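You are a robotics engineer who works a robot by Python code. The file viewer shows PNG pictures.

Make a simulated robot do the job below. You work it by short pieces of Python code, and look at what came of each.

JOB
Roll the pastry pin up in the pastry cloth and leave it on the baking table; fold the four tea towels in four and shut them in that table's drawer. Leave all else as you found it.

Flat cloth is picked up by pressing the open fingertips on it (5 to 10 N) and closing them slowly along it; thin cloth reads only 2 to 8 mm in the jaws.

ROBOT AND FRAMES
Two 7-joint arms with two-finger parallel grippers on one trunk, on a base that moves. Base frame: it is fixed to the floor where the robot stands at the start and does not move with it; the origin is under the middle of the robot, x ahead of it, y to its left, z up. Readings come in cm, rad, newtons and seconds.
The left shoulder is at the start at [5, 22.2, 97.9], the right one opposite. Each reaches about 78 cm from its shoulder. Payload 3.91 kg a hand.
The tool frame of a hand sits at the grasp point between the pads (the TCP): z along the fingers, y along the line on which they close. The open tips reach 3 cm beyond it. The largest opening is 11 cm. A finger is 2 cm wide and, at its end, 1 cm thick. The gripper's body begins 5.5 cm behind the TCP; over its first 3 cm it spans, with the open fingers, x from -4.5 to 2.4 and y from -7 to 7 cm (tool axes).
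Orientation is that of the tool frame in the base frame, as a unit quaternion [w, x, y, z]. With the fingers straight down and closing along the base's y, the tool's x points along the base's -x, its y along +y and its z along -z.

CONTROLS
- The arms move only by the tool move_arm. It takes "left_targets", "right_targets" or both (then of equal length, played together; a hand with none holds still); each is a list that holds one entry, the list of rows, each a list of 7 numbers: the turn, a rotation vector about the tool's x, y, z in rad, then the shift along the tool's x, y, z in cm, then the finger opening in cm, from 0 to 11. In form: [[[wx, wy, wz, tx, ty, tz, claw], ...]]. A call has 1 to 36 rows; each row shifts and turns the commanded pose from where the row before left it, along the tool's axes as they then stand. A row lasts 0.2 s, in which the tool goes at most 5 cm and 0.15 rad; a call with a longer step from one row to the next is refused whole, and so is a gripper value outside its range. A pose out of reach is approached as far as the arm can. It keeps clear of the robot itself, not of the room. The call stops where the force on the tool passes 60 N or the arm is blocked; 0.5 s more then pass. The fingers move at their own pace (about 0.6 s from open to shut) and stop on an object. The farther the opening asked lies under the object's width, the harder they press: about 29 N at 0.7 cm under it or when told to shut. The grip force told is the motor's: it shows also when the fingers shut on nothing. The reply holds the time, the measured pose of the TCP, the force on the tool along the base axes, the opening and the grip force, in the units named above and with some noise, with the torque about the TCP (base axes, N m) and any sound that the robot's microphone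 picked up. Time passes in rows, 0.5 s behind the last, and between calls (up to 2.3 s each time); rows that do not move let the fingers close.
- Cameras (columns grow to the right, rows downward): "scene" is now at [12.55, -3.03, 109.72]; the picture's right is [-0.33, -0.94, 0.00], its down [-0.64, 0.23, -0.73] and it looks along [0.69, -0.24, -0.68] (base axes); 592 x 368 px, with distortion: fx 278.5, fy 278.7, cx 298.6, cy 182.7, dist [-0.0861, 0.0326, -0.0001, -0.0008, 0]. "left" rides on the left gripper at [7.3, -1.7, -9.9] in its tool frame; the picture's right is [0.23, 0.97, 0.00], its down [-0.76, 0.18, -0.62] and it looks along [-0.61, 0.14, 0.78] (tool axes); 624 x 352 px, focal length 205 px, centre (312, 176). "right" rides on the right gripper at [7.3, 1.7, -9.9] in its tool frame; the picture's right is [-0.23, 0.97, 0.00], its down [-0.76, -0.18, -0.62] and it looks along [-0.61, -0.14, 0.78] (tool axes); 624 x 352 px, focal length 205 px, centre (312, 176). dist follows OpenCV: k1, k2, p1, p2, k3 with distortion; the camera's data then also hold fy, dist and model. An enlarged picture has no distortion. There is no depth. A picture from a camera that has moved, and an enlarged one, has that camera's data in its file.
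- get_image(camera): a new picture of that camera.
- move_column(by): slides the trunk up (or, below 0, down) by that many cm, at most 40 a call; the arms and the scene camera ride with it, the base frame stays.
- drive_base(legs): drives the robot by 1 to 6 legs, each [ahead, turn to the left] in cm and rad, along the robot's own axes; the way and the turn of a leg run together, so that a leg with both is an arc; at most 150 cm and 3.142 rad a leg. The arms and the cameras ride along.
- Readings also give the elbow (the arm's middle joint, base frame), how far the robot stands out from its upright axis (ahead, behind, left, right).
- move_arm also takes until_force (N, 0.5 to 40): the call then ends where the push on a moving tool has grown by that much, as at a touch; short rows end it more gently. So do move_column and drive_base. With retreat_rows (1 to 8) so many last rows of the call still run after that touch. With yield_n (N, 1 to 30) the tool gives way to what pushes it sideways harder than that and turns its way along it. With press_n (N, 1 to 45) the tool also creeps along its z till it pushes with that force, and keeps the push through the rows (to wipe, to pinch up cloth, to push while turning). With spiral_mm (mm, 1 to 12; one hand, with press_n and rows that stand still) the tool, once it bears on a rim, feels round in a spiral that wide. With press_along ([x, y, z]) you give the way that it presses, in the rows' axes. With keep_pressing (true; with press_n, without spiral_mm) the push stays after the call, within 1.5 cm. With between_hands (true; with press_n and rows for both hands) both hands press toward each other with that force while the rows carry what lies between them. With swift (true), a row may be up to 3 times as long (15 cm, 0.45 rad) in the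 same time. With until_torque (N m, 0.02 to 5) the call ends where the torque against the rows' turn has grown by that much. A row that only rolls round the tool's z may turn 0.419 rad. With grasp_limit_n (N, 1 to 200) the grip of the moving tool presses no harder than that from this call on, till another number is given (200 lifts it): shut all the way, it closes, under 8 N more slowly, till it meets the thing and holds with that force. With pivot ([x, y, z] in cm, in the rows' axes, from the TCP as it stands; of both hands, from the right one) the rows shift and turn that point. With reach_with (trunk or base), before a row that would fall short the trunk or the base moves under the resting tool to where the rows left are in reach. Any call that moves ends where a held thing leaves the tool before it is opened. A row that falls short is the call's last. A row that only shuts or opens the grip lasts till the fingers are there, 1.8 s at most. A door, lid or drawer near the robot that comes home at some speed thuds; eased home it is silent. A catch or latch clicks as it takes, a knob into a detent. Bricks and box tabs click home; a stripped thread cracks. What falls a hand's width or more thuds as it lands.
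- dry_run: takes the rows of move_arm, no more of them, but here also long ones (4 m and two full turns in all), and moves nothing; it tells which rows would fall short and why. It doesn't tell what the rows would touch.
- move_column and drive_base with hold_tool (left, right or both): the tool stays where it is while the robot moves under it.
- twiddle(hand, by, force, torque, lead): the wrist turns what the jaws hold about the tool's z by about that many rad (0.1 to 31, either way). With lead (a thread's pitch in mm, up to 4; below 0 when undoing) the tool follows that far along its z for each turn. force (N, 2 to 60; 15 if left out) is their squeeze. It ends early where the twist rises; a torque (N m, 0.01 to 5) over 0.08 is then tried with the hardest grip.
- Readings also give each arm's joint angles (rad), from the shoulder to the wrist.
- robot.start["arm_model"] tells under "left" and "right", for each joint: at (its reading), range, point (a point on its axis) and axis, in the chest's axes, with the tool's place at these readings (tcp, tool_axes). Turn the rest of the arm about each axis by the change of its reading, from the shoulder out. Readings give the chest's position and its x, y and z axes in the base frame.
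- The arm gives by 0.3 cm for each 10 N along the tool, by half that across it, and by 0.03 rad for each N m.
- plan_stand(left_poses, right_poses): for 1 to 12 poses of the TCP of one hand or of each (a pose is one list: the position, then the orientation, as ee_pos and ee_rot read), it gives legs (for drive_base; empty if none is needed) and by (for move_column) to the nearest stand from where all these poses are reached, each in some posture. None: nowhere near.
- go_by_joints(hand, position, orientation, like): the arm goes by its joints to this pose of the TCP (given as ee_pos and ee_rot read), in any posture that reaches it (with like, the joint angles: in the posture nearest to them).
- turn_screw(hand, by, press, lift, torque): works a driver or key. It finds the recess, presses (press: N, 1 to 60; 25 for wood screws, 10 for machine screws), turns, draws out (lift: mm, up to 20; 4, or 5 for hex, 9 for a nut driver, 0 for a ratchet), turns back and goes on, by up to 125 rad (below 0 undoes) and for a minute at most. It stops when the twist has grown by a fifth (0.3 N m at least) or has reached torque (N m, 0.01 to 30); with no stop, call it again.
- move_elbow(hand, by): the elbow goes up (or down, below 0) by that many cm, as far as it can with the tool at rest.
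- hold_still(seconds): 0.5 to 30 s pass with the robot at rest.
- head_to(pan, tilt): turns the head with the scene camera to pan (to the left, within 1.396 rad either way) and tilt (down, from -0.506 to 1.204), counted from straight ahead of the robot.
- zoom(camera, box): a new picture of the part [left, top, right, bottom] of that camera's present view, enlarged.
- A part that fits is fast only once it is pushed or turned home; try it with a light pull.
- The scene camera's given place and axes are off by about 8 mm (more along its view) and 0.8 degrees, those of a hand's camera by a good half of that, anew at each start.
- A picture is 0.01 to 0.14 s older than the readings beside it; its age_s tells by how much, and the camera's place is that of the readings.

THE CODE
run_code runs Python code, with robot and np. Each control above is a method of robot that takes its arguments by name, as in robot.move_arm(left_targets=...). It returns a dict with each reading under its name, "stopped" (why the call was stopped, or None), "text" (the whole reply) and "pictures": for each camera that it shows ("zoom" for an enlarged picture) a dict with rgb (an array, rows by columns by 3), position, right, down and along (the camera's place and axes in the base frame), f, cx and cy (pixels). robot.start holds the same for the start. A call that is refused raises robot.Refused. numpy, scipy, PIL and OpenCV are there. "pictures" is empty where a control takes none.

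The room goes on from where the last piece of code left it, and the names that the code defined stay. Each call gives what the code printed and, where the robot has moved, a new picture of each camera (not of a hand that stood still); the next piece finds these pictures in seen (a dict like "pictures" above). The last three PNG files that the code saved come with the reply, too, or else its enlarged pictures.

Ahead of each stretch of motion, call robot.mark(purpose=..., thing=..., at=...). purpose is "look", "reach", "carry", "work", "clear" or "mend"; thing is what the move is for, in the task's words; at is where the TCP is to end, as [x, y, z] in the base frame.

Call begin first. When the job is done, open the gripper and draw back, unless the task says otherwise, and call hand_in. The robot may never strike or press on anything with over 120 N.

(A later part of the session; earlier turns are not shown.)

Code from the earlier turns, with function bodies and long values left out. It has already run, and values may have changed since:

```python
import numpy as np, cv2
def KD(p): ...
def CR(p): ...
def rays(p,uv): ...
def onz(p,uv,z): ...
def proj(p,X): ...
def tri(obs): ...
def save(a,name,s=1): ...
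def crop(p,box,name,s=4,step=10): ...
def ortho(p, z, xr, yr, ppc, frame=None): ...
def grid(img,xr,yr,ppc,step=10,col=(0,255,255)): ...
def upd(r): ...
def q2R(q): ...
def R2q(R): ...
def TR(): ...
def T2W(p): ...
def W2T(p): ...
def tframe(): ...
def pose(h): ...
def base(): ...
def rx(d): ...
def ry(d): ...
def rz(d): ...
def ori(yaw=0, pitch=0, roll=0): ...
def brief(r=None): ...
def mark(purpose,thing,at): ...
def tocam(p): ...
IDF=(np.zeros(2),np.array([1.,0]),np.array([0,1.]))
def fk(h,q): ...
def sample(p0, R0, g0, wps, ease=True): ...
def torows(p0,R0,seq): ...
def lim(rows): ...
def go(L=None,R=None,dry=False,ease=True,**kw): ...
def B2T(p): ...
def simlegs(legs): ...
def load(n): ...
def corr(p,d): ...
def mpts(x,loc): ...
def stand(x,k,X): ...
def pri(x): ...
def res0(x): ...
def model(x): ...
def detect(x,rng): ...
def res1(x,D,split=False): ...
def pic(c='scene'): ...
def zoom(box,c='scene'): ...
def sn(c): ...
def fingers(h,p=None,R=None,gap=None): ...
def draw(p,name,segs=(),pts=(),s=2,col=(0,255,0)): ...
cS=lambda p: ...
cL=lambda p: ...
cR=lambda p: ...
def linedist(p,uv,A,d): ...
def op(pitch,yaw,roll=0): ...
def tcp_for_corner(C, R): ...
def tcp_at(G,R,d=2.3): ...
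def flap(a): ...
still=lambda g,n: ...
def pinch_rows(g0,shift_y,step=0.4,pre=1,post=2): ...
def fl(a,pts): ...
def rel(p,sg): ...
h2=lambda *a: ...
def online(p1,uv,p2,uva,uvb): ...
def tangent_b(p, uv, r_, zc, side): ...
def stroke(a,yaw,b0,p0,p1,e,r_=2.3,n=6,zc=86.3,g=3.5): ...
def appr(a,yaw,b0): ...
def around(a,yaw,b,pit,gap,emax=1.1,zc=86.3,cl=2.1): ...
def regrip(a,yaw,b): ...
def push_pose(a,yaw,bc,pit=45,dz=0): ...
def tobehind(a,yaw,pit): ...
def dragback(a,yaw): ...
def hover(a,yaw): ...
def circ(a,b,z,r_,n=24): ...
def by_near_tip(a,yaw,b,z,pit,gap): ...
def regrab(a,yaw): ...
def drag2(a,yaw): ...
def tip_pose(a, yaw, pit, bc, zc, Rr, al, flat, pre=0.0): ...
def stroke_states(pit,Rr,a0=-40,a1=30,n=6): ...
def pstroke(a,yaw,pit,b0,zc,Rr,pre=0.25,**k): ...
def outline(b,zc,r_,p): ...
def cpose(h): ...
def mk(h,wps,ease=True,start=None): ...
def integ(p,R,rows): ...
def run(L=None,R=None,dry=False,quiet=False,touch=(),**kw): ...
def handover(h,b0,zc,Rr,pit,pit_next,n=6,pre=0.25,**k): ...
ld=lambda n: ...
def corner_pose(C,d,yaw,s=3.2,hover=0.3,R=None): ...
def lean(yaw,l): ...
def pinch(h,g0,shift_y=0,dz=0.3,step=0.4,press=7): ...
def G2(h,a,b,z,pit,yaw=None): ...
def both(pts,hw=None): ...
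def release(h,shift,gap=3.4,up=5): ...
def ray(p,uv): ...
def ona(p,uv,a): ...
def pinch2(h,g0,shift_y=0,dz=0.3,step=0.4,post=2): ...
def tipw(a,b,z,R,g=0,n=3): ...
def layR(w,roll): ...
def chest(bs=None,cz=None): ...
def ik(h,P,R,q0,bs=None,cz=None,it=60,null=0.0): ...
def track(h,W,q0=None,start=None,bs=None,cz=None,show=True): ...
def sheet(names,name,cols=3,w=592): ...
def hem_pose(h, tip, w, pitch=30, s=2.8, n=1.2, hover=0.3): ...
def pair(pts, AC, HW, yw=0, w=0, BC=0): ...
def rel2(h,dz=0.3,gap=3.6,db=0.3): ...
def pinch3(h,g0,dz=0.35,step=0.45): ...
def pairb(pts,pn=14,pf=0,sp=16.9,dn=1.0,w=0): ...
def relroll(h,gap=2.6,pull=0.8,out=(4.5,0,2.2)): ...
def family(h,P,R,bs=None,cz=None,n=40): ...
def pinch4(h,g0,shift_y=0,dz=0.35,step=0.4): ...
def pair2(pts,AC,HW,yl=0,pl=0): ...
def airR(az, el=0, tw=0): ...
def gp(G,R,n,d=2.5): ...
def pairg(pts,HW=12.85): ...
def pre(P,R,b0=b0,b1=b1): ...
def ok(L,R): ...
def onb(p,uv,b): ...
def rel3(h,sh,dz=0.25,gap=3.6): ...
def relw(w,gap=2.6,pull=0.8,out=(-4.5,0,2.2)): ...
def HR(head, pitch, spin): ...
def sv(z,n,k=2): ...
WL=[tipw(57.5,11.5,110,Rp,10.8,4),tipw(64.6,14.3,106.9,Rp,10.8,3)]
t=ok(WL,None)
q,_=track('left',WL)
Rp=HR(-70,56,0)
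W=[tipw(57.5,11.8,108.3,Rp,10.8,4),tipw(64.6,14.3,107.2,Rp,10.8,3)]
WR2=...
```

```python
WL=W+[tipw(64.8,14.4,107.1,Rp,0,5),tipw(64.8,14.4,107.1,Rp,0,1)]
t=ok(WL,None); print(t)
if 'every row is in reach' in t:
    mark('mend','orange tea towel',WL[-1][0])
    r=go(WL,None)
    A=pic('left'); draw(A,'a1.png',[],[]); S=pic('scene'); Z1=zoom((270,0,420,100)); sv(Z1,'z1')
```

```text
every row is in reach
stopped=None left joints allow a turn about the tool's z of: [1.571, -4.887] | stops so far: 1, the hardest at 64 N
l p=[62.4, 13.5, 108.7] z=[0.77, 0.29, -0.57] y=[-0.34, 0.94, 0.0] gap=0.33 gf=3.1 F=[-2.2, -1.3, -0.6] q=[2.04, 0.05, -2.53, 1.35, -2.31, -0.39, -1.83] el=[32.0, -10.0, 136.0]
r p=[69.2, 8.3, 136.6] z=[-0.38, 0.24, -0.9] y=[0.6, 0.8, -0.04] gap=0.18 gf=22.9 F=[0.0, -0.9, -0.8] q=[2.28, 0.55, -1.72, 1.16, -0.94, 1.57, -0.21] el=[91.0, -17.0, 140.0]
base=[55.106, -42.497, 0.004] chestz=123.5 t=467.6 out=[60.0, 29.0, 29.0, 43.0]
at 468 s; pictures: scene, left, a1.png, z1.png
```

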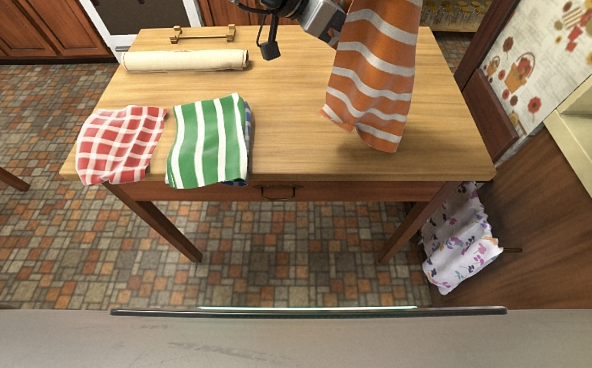

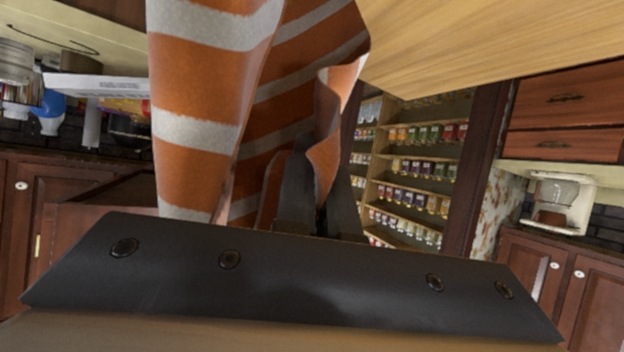

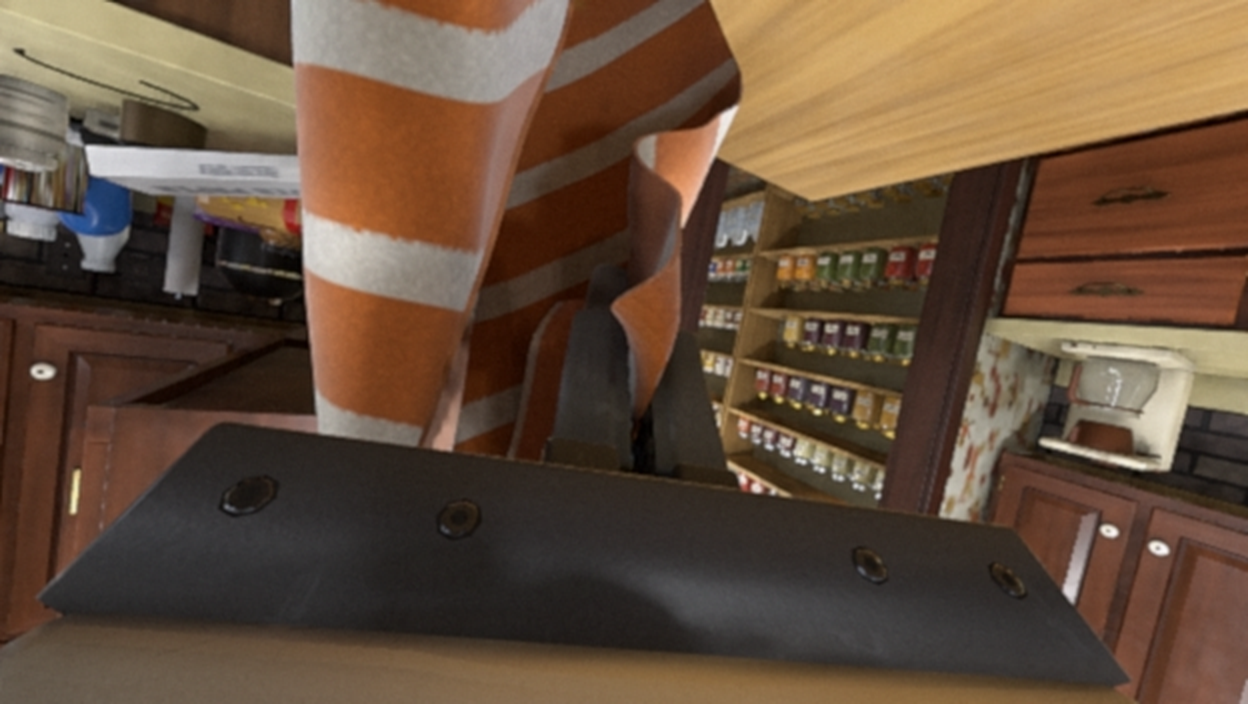

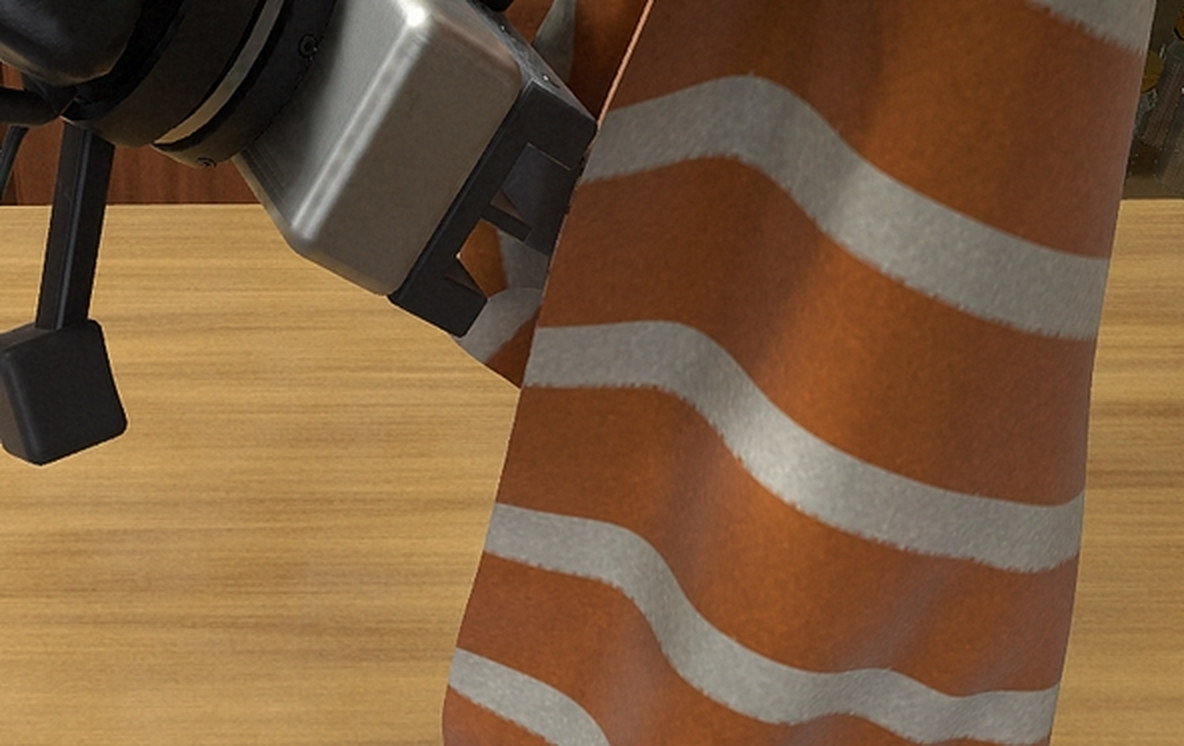

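```python
p,R=pose('left')
r=go([(p+[0,0,0.4],R,0,2)],None,grasp_limit_n=200)
WL=[tipw(57,9,108.5,HR(-52,55,0),0,5),tipw(50,3,112,HR(-33,47,0),0,7),tipw(48.5,-3,118,HR(-28,36,0),0,7)]
WR=[tipw(68,8,129.5,op(17,-100,18),0,5),tipw(70.5,3,123,op(24,-55,8),0,7),tipw(73.5,-3,119,op(30,-15,0),0,7)]
def spacing(WL,WR):
    a=sample(*pose('left'),0,WL); b=sample(*pose('right'),0,WR)
    return np.round([np.linalg.norm(x[0]+x[1][:,2]*3-y[0]-y[1][:,2]*3) for x,y in zip(a,b)],1)
print(spacing(WL,WR)); print(ok(WL,WR),lim(mk('left',WL)),lim(mk('right',WR)))
```

```text
stopped=None left joints allow a turn about the tool's z of: [1.571, -4.887] | stops so far: 1, the hardest at 64 N
l p=[62.4, 13.5, 109.1] z=[0.77, 0.28, -0.57] y=[-0.34, 0.94, 0.0] gap=0.33 gf=3.6 F=[-3.1, -0.8, -1.4] q=[2.05, 0.04, -2.54, 1.35, -2.32, -0.39, -1.82] el=[32.0, -11.0, 136.0]
r p=[69.1, 8.3, 136.6] z=[-0.38, 0.24, -0.9] y=[0.6, 0.8, -0.04] gap=0.18 gf=23.1 F=[0.0, -0.9, -0.7] q=[2.28, 0.55, -1.72, 1.16, -0.94, 1.57, -0.21] el=[91.0, -17.0, 140.0]
base=[55.106, -42.497, 0.004] chestz=123.5 t=468.4 out=[60.0, 29.0, 29.0, 43.0]
[26.6 25.7 24.9 24.3 23.7 23.3 23.1 22.9 22.9 23.1 23.2 23.3 23.3 23.4
 23.6 24.  24.3 24.7 25. ]
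every row is in reach (19, 2.23, 0.072) (19, 1.36, 0.127)
at 469 s; pictures: scene, left
```

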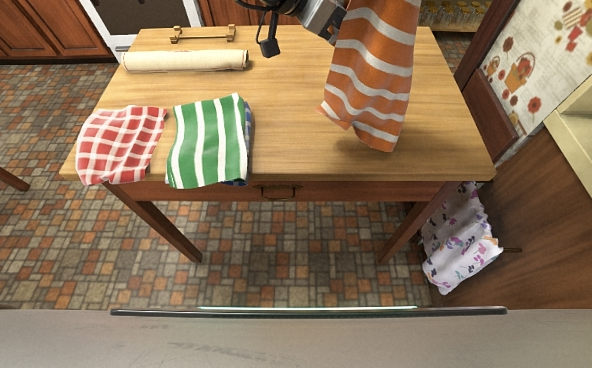

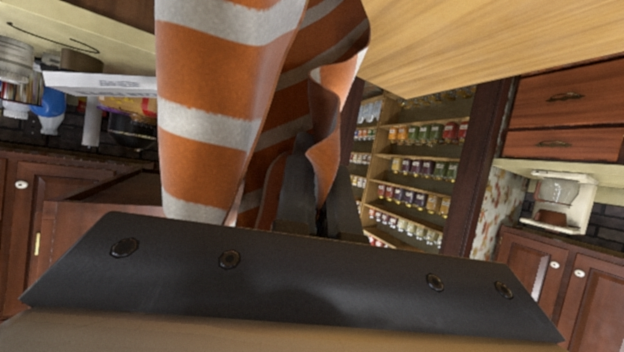

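```python
mark('mend','orange tea towel',WL[-1][0])
r=go(WL,WR)
S=pic('scene'); draw(S,'s1.png',[],[])
```

```text
stopped=None left joints allow a turn about the tool's z of: [0.873, -5.236] | right joints allow a turn about the tool's z of: [4.538, -1.396] | stops so far: 1, the hardest at 64 N
l p=[47.6, -4.6, 120.3] z=[0.28, 0.52, -0.8] y=[-0.88, 0.47, -0.0] gap=0.33 gf=3.3 F=[-1.7, -0.3, -0.1] q=[2.54, 0.66, -2.08, 2.29, -1.49, 0.89, -2.02] el=[16.0, -23.0, 143.0]
r p=[73.5, -4.5, 121.7] z=[0.0, 0.5, -0.87] y=[-0.97, 0.23, 0.13] gap=0.18 gf=23.0 F=[0.3, -1.1, 0.8] q=[2.27, 0.97, -1.73, 2.28, -1.5, 1.5, -1.58] el=[101.0, -23.0, 135.0]
base=[55.106, -42.497, 0.004] chestz=123.5 t=473.1 out=[41.0, 29.0, 46.0, 52.0]
at 473 s; pictures: scene, right, left, s1.png
```

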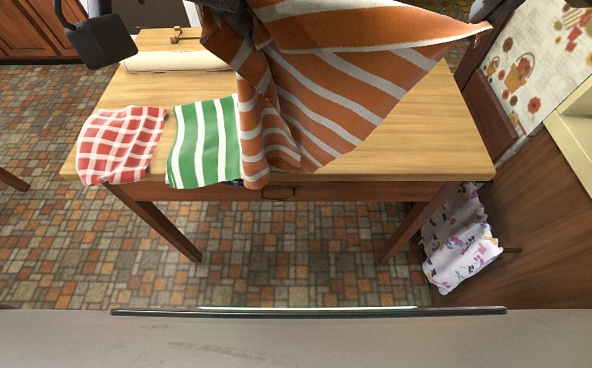

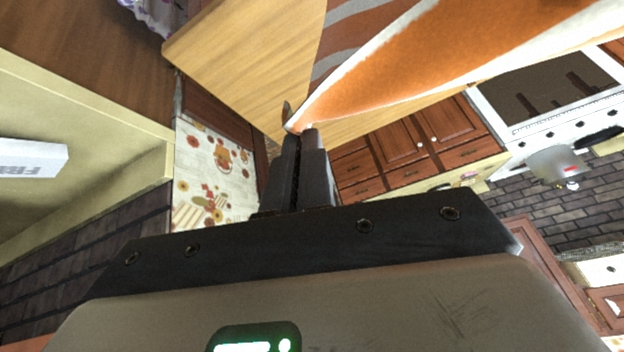

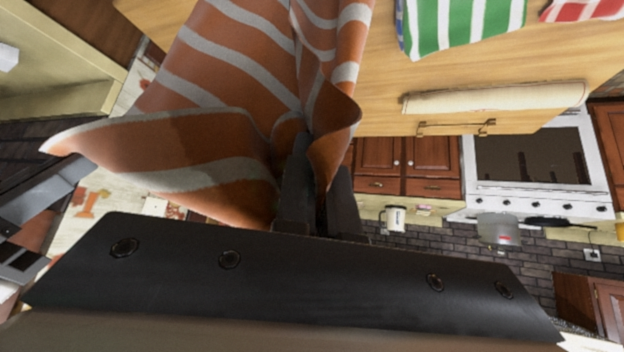

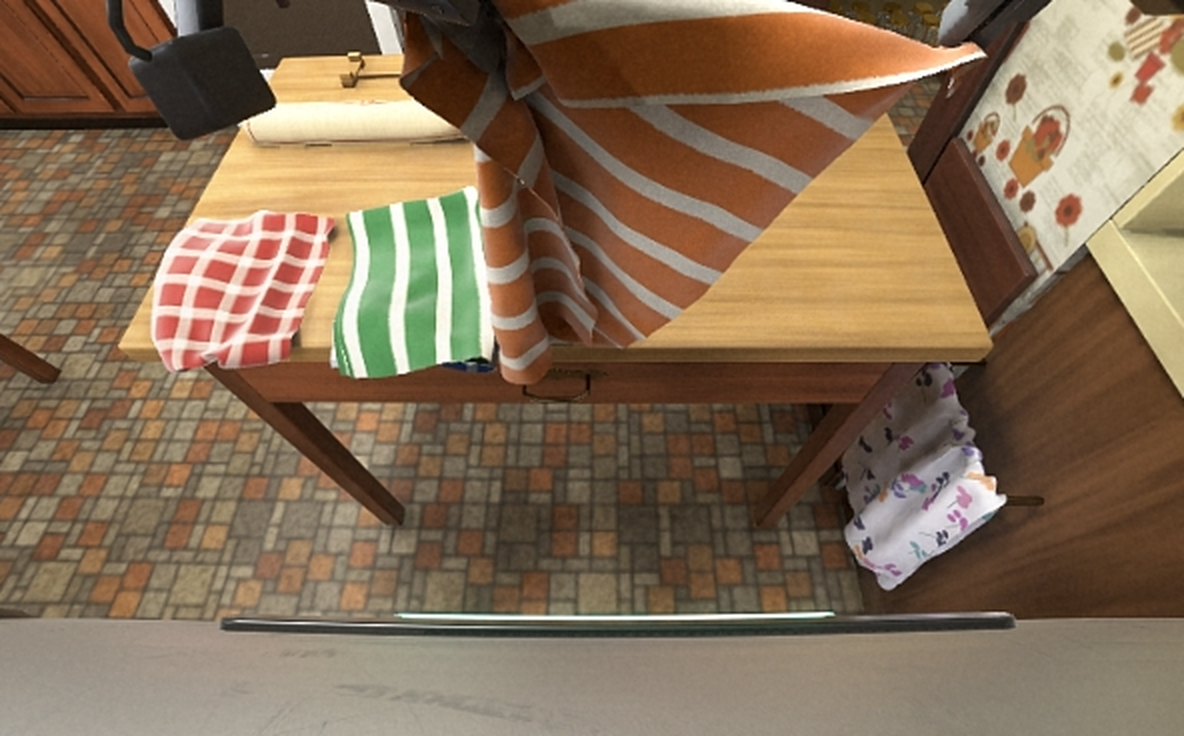

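```python
Z1=zoom((190,0,400,200)); sv(Z1,'z1')
Z3=zoom((200,40,400,230),'left'); sv(Z3,'z3')
Z2=zoom((190,0,330,100)); sv(Z2,'z2')
```

```text
at 477 s; pictures: z1.png, z3.png, z2.png
```

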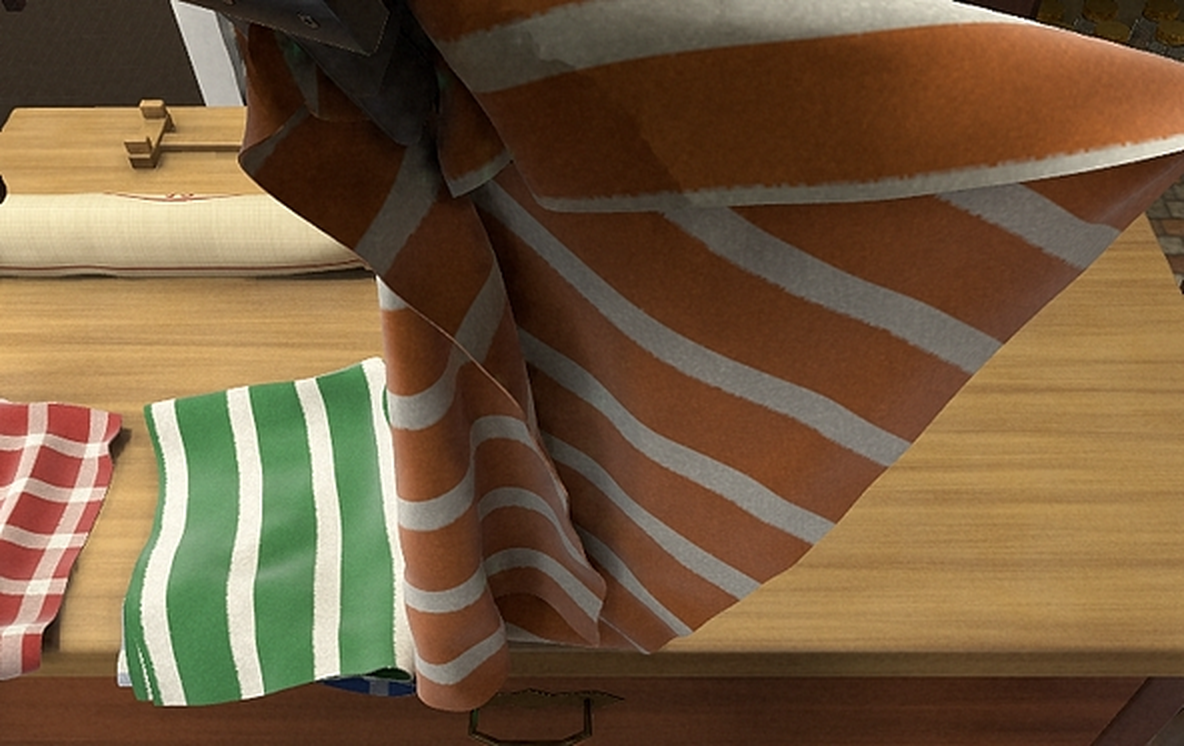

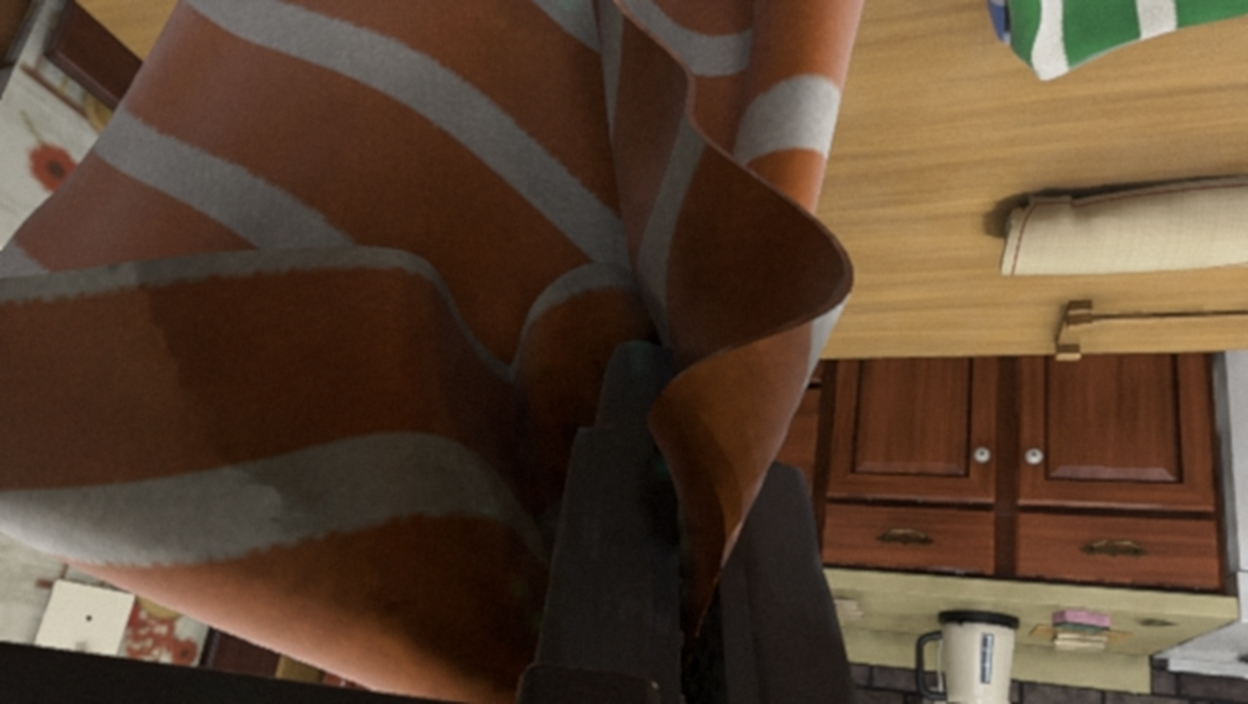

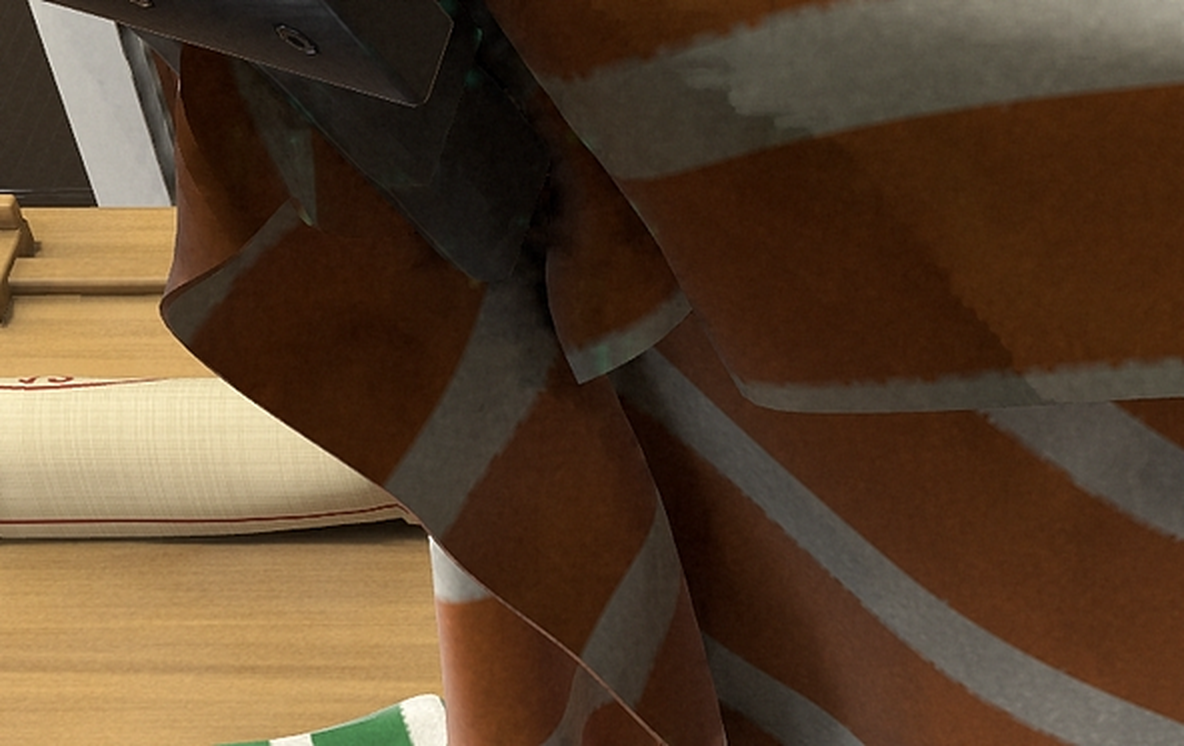

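```python
WL=[tipw(51,-5,108,HR(-28,36,0),0,4),tipw(53,5,100,HR(-30,34,0),0,4),tipw(53,13,92,HR(-32,32,0),0,3),tipw(52.5,19.5,87,HR(-32,30,0),0,3)]
WR=[tipw(76.5,-5,109,op(30,-15,0),0,4),tipw(78.5,4,101,op(30,-10,0),0,4),tipw(79,11,94,op(30,-5,0),0,3),tipw(79,16,89,op(30,0,0),0,3)]
print(spacing(WL,WR)); t=ok(WL,WR); print(t); track('right',WR)
if 'every row is in reach' in t:
    mark('mend','orange tea towel',WL[-1][0])
    r=go(WL,WR)
    S=pic('scene'); Z1=zoom((250,70,430,220)); sv(Z1,'z1'); A=pic('left'); draw(A,'a1.png',[],[])
```

```text
[25.2 25.3 25.4 25.5 25.5 25.4 25.4 25.5 25.8 26.  26.2 26.3 26.6 26.8]
every row is in reach
4 [ 2.58  0.98 -2.45  2.48 -1.76  1.09 -1.45] 0.8 0.02 [101. -26. 138.]
8 [ 2.26  0.86 -2.53  2.19 -2.04  0.85 -1.51] 0.0 0.0 [ 99. -20. 135.]
11 [ 1.99  0.7  -2.52  1.84 -2.1   0.65 -1.6 ] 0.0 0.0 [ 95. -15. 132.]
14 [ 1.81  0.55 -2.52  1.53 -2.01  0.51 -1.76] 0.0 0.0 [ 92. -11. 128.]
stopped=None left joints allow a turn about the tool's z of: [0.175, -5.76] | right joints allow a turn about the tool's z of: [5.934, -1.222] | stops so far: 1, the hardest at 64 N
l p=[51.8, 18.1, 89.5] z=[0.27, 0.42, -0.87] y=[-0.85, 0.53, -0.0] gap=0.33 gf=3.7 F=[-1.3, -1.8, 0.1] q=[1.48, 0.17, -2.11, 1.04, -1.61, 0.56, -2.68] el=[29.0, -8.0, 120.0]
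r p=[78.9, 14.7, 91.6] z=[-0.01, 0.5, -0.86] y=[-1.0, -0.01, 0.0] gap=0.18 gf=22.9 F=[-1.1, -1.1, 0.2] q=[1.57, 0.71, -2.11, 1.51, -2.09, 0.73, -2.0] el=[95.0, -14.0, 123.0]
base=[55.106, -42.497, 0.004] chestz=123.5 t=483.0 out=[63.0, 29.0, 33.0, 48.0]
at 484 s; pictures: scene, right, left, z1.png, a1.png
```

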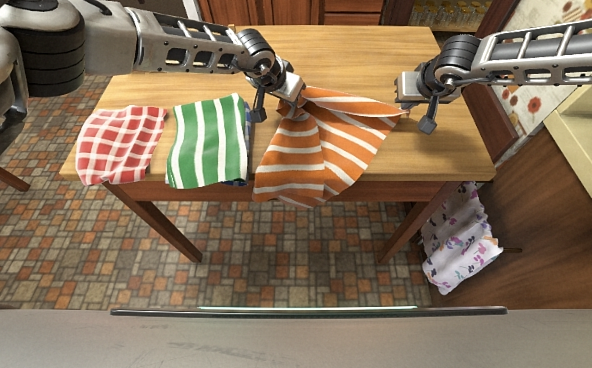

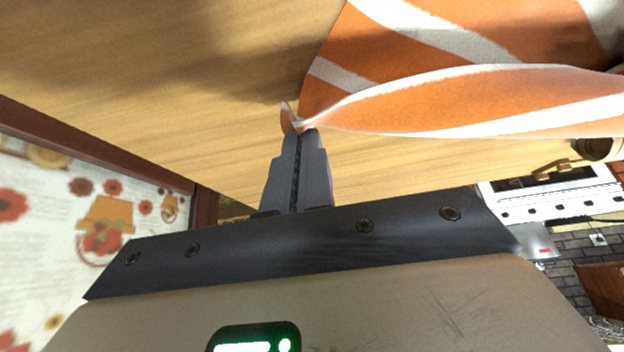

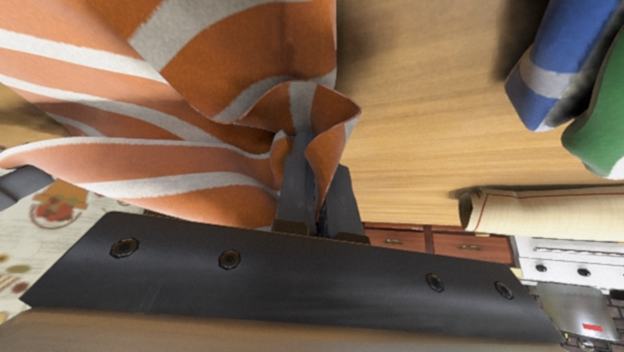

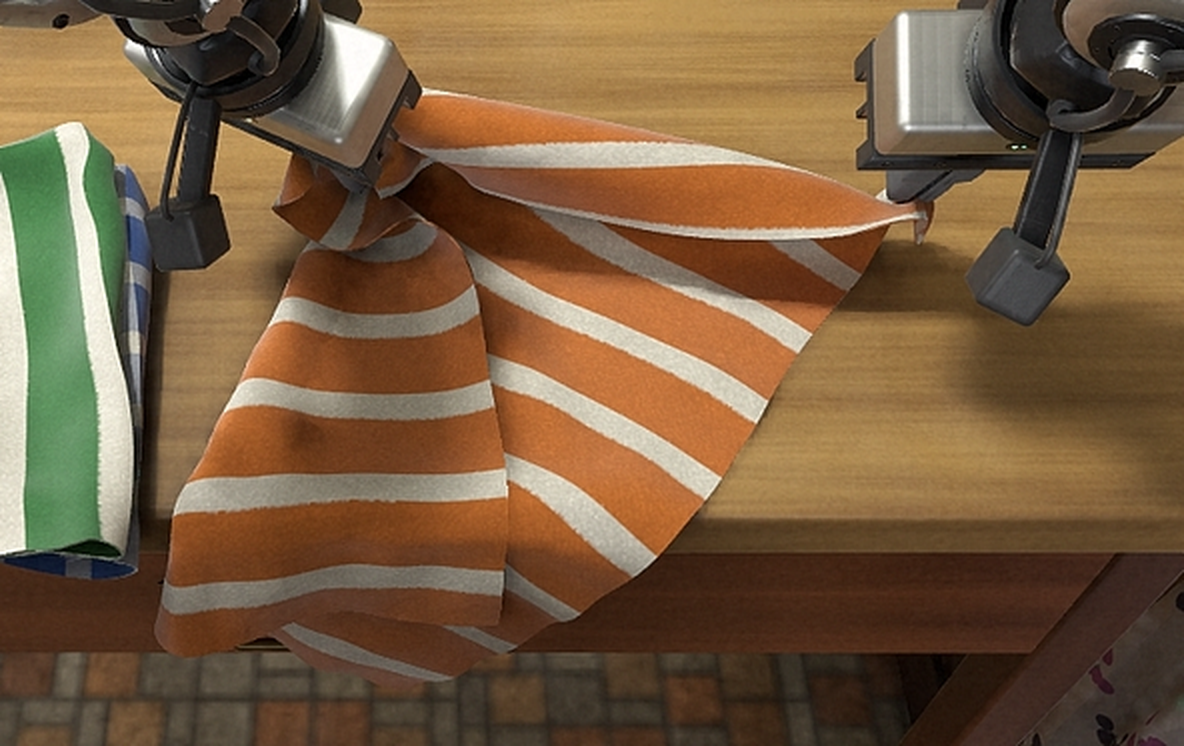

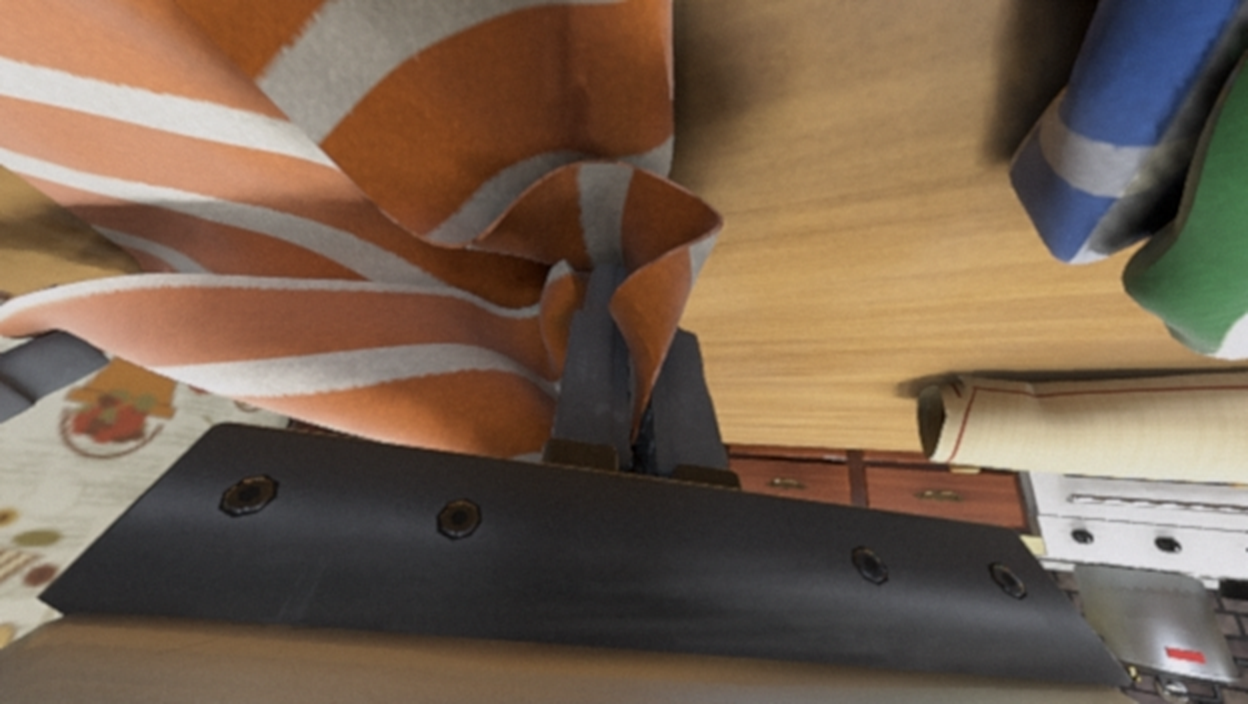

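```python
p,R=pose('left'); y=R[:,1]
WL=[(p+y*1.6,R,4,3),(p+y*2.5-R[:,2]*8,R,4,4),(np.array([50,12,99.]),HR(-8,30,0),3.2,5)]
t=ok(WL,None); print(t)
if 'every row is in reach' in t:
    mark('mend','orange tea towel',WL[-1][0])
    r=go(WL,None)
    S=pic('scene'); Z1=zoom((260,70,380,160)); sv(Z1,'z1'); A=pic('left'); draw(A,'a1.png',[],[])
```

```text
every row is in reach
stopped=None left joints allow a turn about the tool's z of: [1.222, -5.585] | stops so far: 1, the hardest at 64 N
l p=[49.9, 12.1, 99.1] z=[0.07, 0.49, -0.87] y=[-0.99, 0.14, 0.0] gap=3.34 gf=0.1 F=[-2.3, -0.5, 1.7] q=[1.8, 0.28, -2.15, 1.58, -1.92, 0.87, -1.77] el=[26.0, -9.0, 129.0]
r p=[78.9, 14.6, 91.6] z=[-0.01, 0.5, -0.87] y=[-1.0, -0.01, 0.0] gap=0.18 gf=22.9 F=[0.0, -1.7, 0.0] q=[1.58, 0.71, -2.11, 1.51, -2.09, 0.73, -2.0] el=[95.0, -14.0, 123.0]
base=[55.106, -42.497, 0.004] chestz=123.5 t=487.2 out=[60.0, 29.0, 36.0, 48.0]
at 487 s; pictures: scene, left, z1.png, a1.png
```

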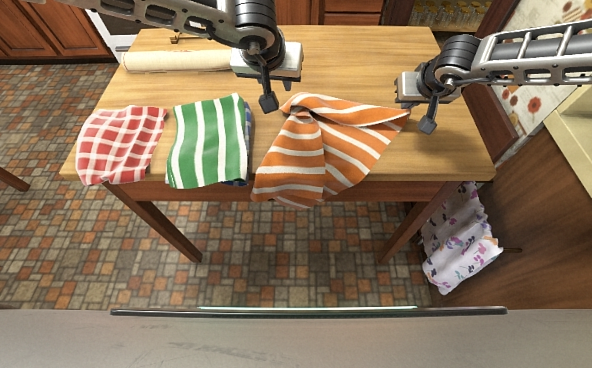

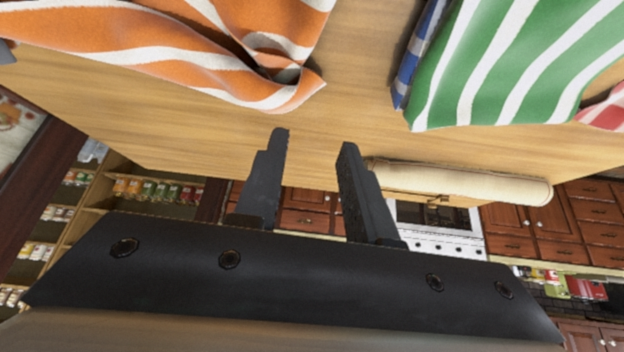

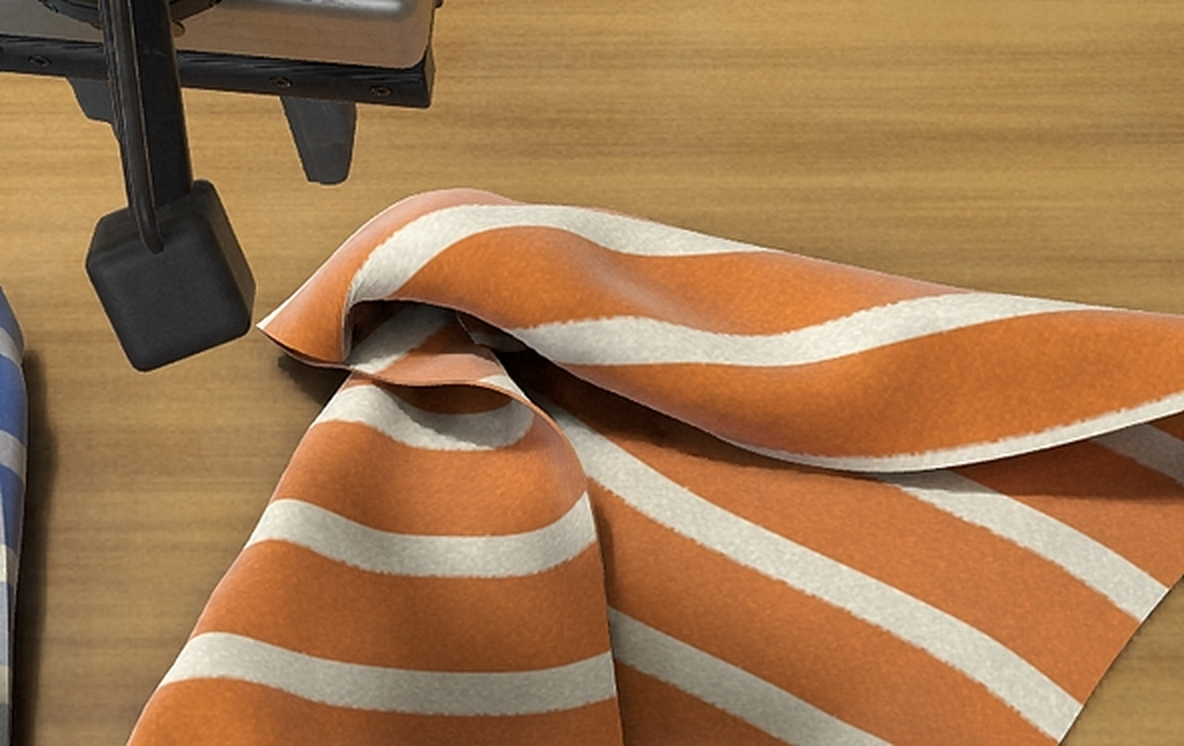

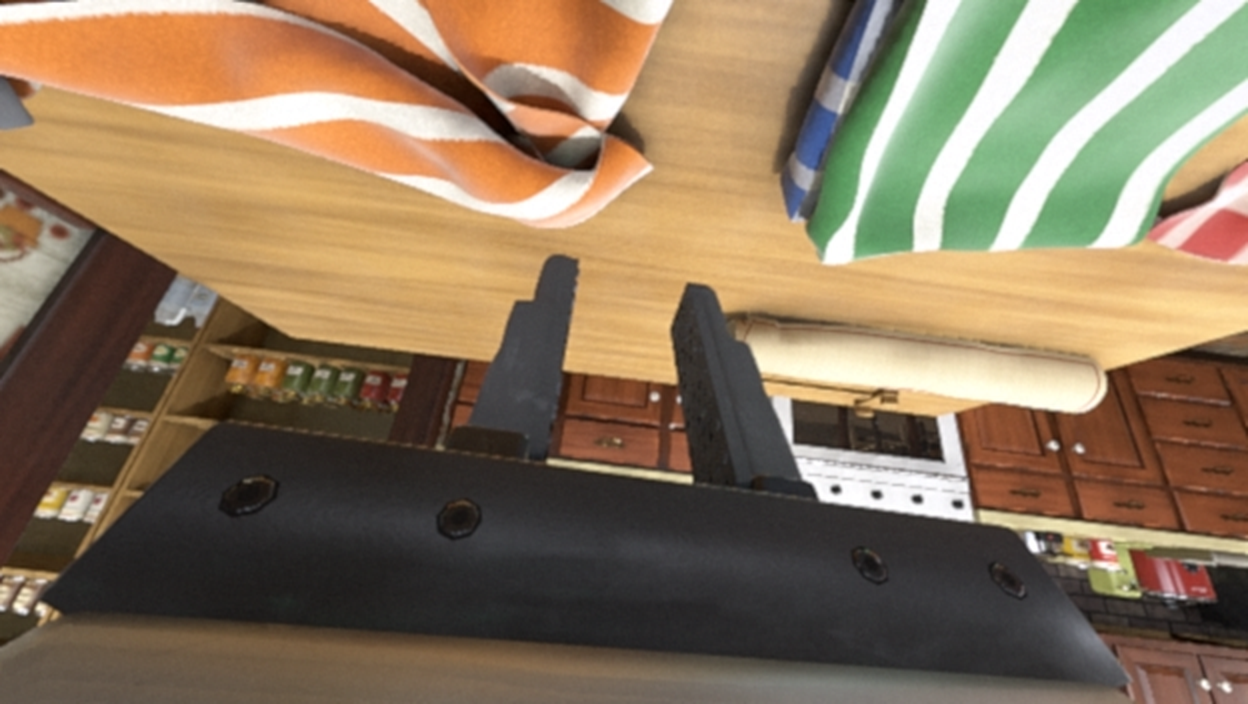

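```python
Z1=zoom((272,88,352,138)); sv(Z1,'z1'); Z3=zoom((215,30,335,120),'left'); sv(Z3,'z3'); B=pic('right'); draw(B,'b1.png',[],[])
```

```text
at 487 s; pictures: z1.png, z3.png, b1.png
```

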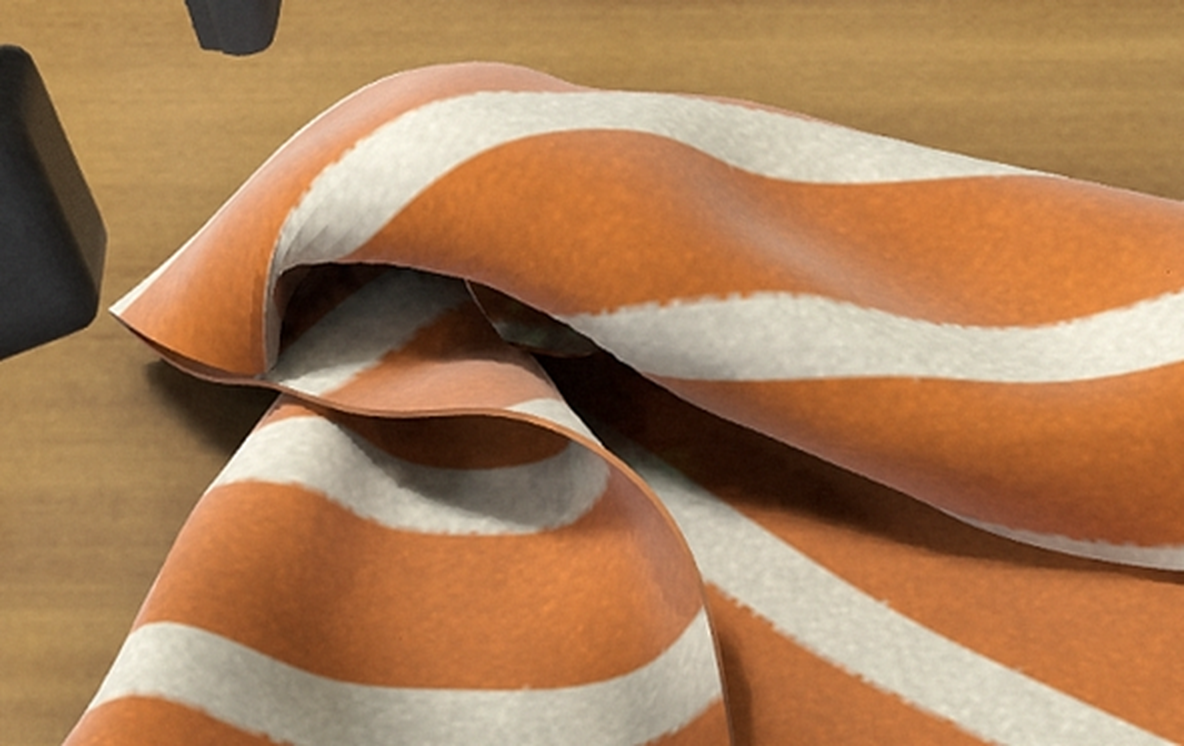

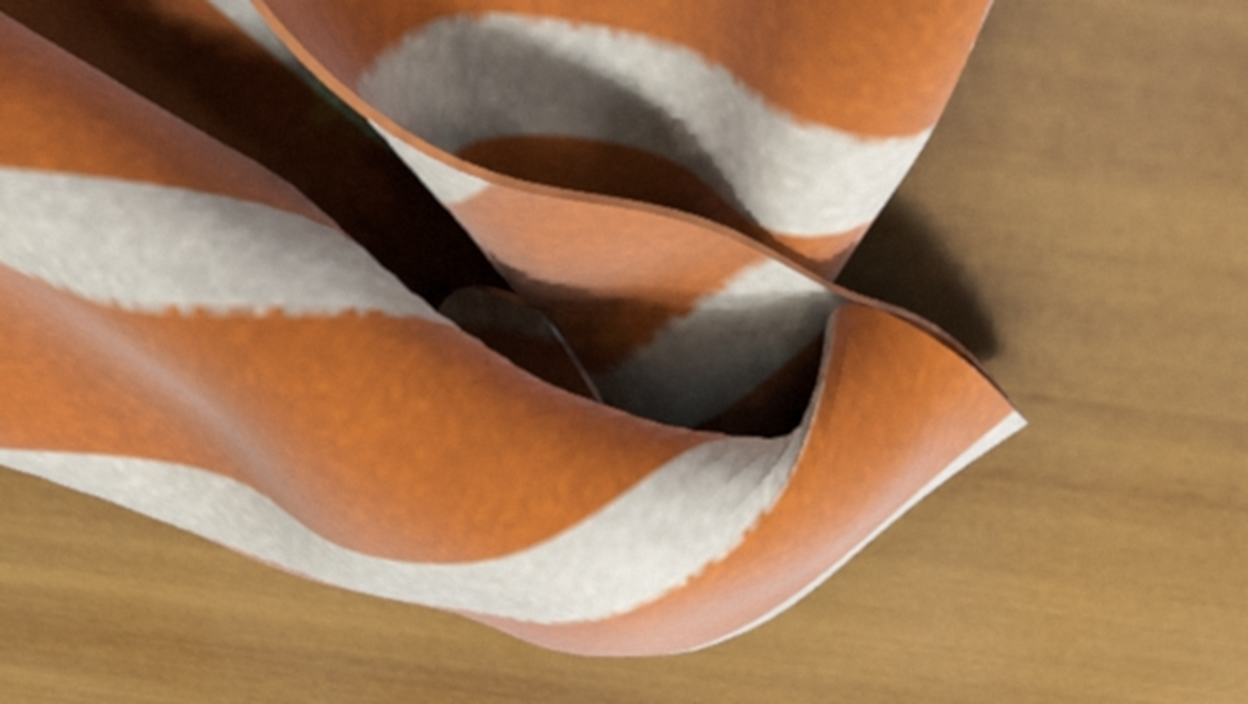

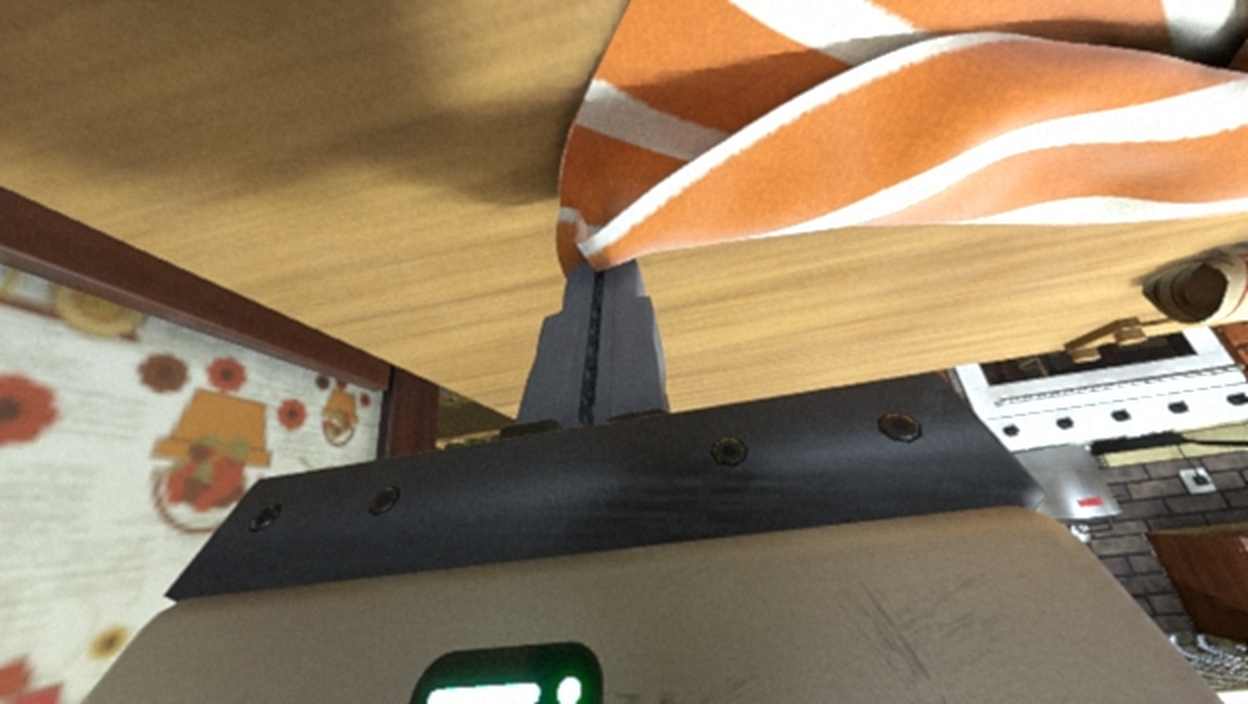

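```python
for n,u1,u3 in [('tip',(110,310),(1027,423)),('pleat foot',(268,376),(838,306)),('arch',(285,268),(797,432)),('C2',(508,337),(545,315)),('s1',(570,318),(452,322))]:
    print(n,tri([(Z1,(u1[0]/2,u1[1]/2)),(Z3,(u3[0]/2,u3[1]/2))]))
save(grid(ortho(Z1,86,(44,66),(8,28),40,IDF),(44,66),(8,28),40,1),'o1.png')
```

```text
tip (array([49.38963067, 18.7076492 , 85.50070442]), [0.01, 0.01])
pleat foot (array([52.05619205, 17.23688899, 85.44005819]), [0.01, 0.01])
arch (array([52.36891934, 17.64509727, 87.31735145]), [0.05, 0.05])
C2 (array([55.99997363, 17.9337455 , 85.55272362]), [0.03, 0.03])
s1 (array([56.99336418, 17.52151266, 86.34052446]), [0.04, 0.04])
at 487 s; pictures: o1.png
```

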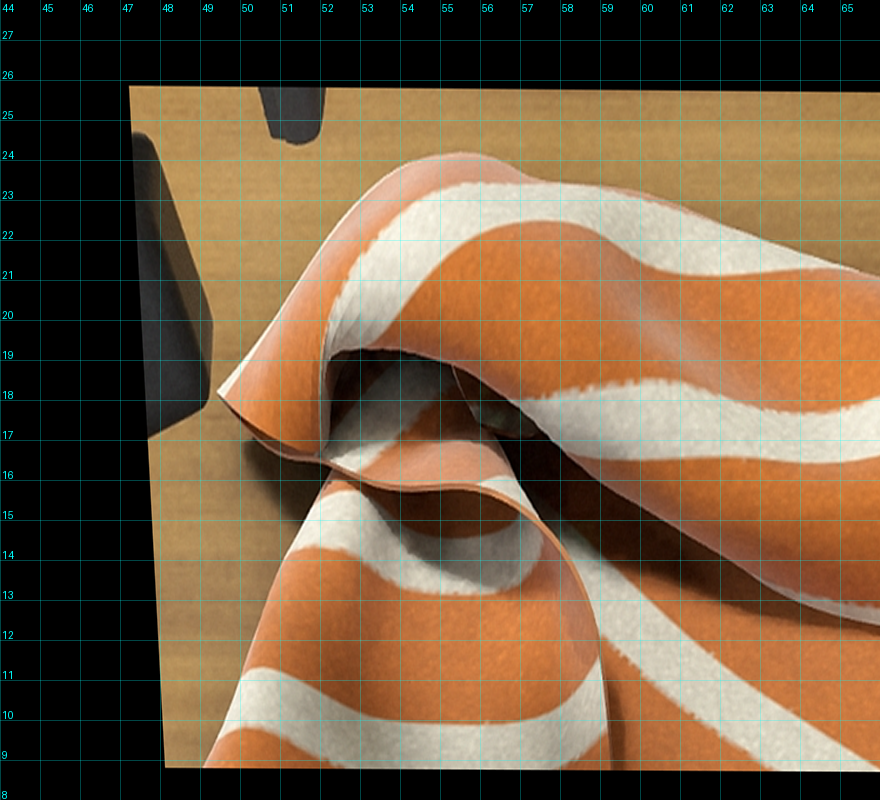

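```python
Rp=HR(-28,22,0)
C=np.array([50.7,18.9,84.5]); P=tcp_for_corner(C,Rp)
WL=[(P+[0,-0.5,4.5],Rp,4.0,4),(P,Rp,4.0,3)]
t=ok(WL,None); print(t,P); track('left',WL)
if 'every row is in reach' in t:
    mark('mend','orange tea towel',P)
    r=go(WL,None)
    ra,dn=pinch3('left',4.0,dz=0.15,step=0.6)
    if r['stopped'] is None:
        r=run(ra,None,press_n=5,press_along=dn)
    Z3=zoom((240,70,400,190),'left'); sv(Z3,'z3')
```

```text
every row is in reach [50.60768502 18.72638078 87.65615816]
4 [ 1.54  0.16 -2.06  1.01 -1.49  0.77 -2.73] 0.0 0.0 [ 30.  -8. 121.]
7 [ 1.42  0.1  -2.06  0.85 -1.48  0.73 -2.82] 0.0 0.0 [ 32.  -8. 118.]
stopped=None left joints allow a turn about the tool's z of: [0.175, -5.934] | stops so far: 1, the hardest at 64 N
l p=[50.7, 18.7, 87.6] z=[0.18, 0.33, -0.93] y=[-0.88, 0.47, -0.0] gap=4.05 gf=0.3 F=[-2.9, -0.7, 0.8] q=[1.4, 0.09, -2.02, 0.82, -1.49, 0.75, -2.84] el=[32.0, -8.0, 118.0]
r p=[78.9, 14.6, 91.6] z=[-0.01, 0.5, -0.87] y=[-1.0, -0.01, 0.0] gap=0.18 gf=23.2 F=[0.5, -1.4, -0.5] q=[1.58, 0.71, -2.11, 1.51, -2.09, 0.73, -2.0] el=[95.0, -14.0, 123.0]
base=[55.106, -42.497, 0.004] chestz=123.5 t=489.2 out=[64.0, 29.0, 31.0, 48.0]
stopped=None left joints allow a turn about the tool's z of: [0.175, -5.934] | stops so far: 1, the hardest at 64 N
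l p=[50.8, 18.6, 87.6] z=[0.18, 0.33, -0.93] y=[-0.88, 0.47, -0.0] gap=0.46 gf=17.7 F=[-1.1, -2.6, 5.7] q=[1.4, 0.09, -2.02, 0.83, -1.5, 0.74, -2.83] el=[32.0, -8.0, 118.0]
r p=[78.9, 14.6, 91.6] z=[-0.01, 0.5, -0.86] y=[-1.0, -0.01, 0.0] gap=0.18 gf=22.7 F=[-0.2, -1.4, -0.4] q=[1.58, 0.71, -2.11, 1.51, -2.09, 0.73, -2.0] el=[95.0, -14.0, 123.0]
base=[55.106, -42.497, 0.004] chestz=123.5 t=491.6 out=[64.0, 29.0, 31.0, 48.0]
at 492 s; pictures: scene, left, z3.png
```

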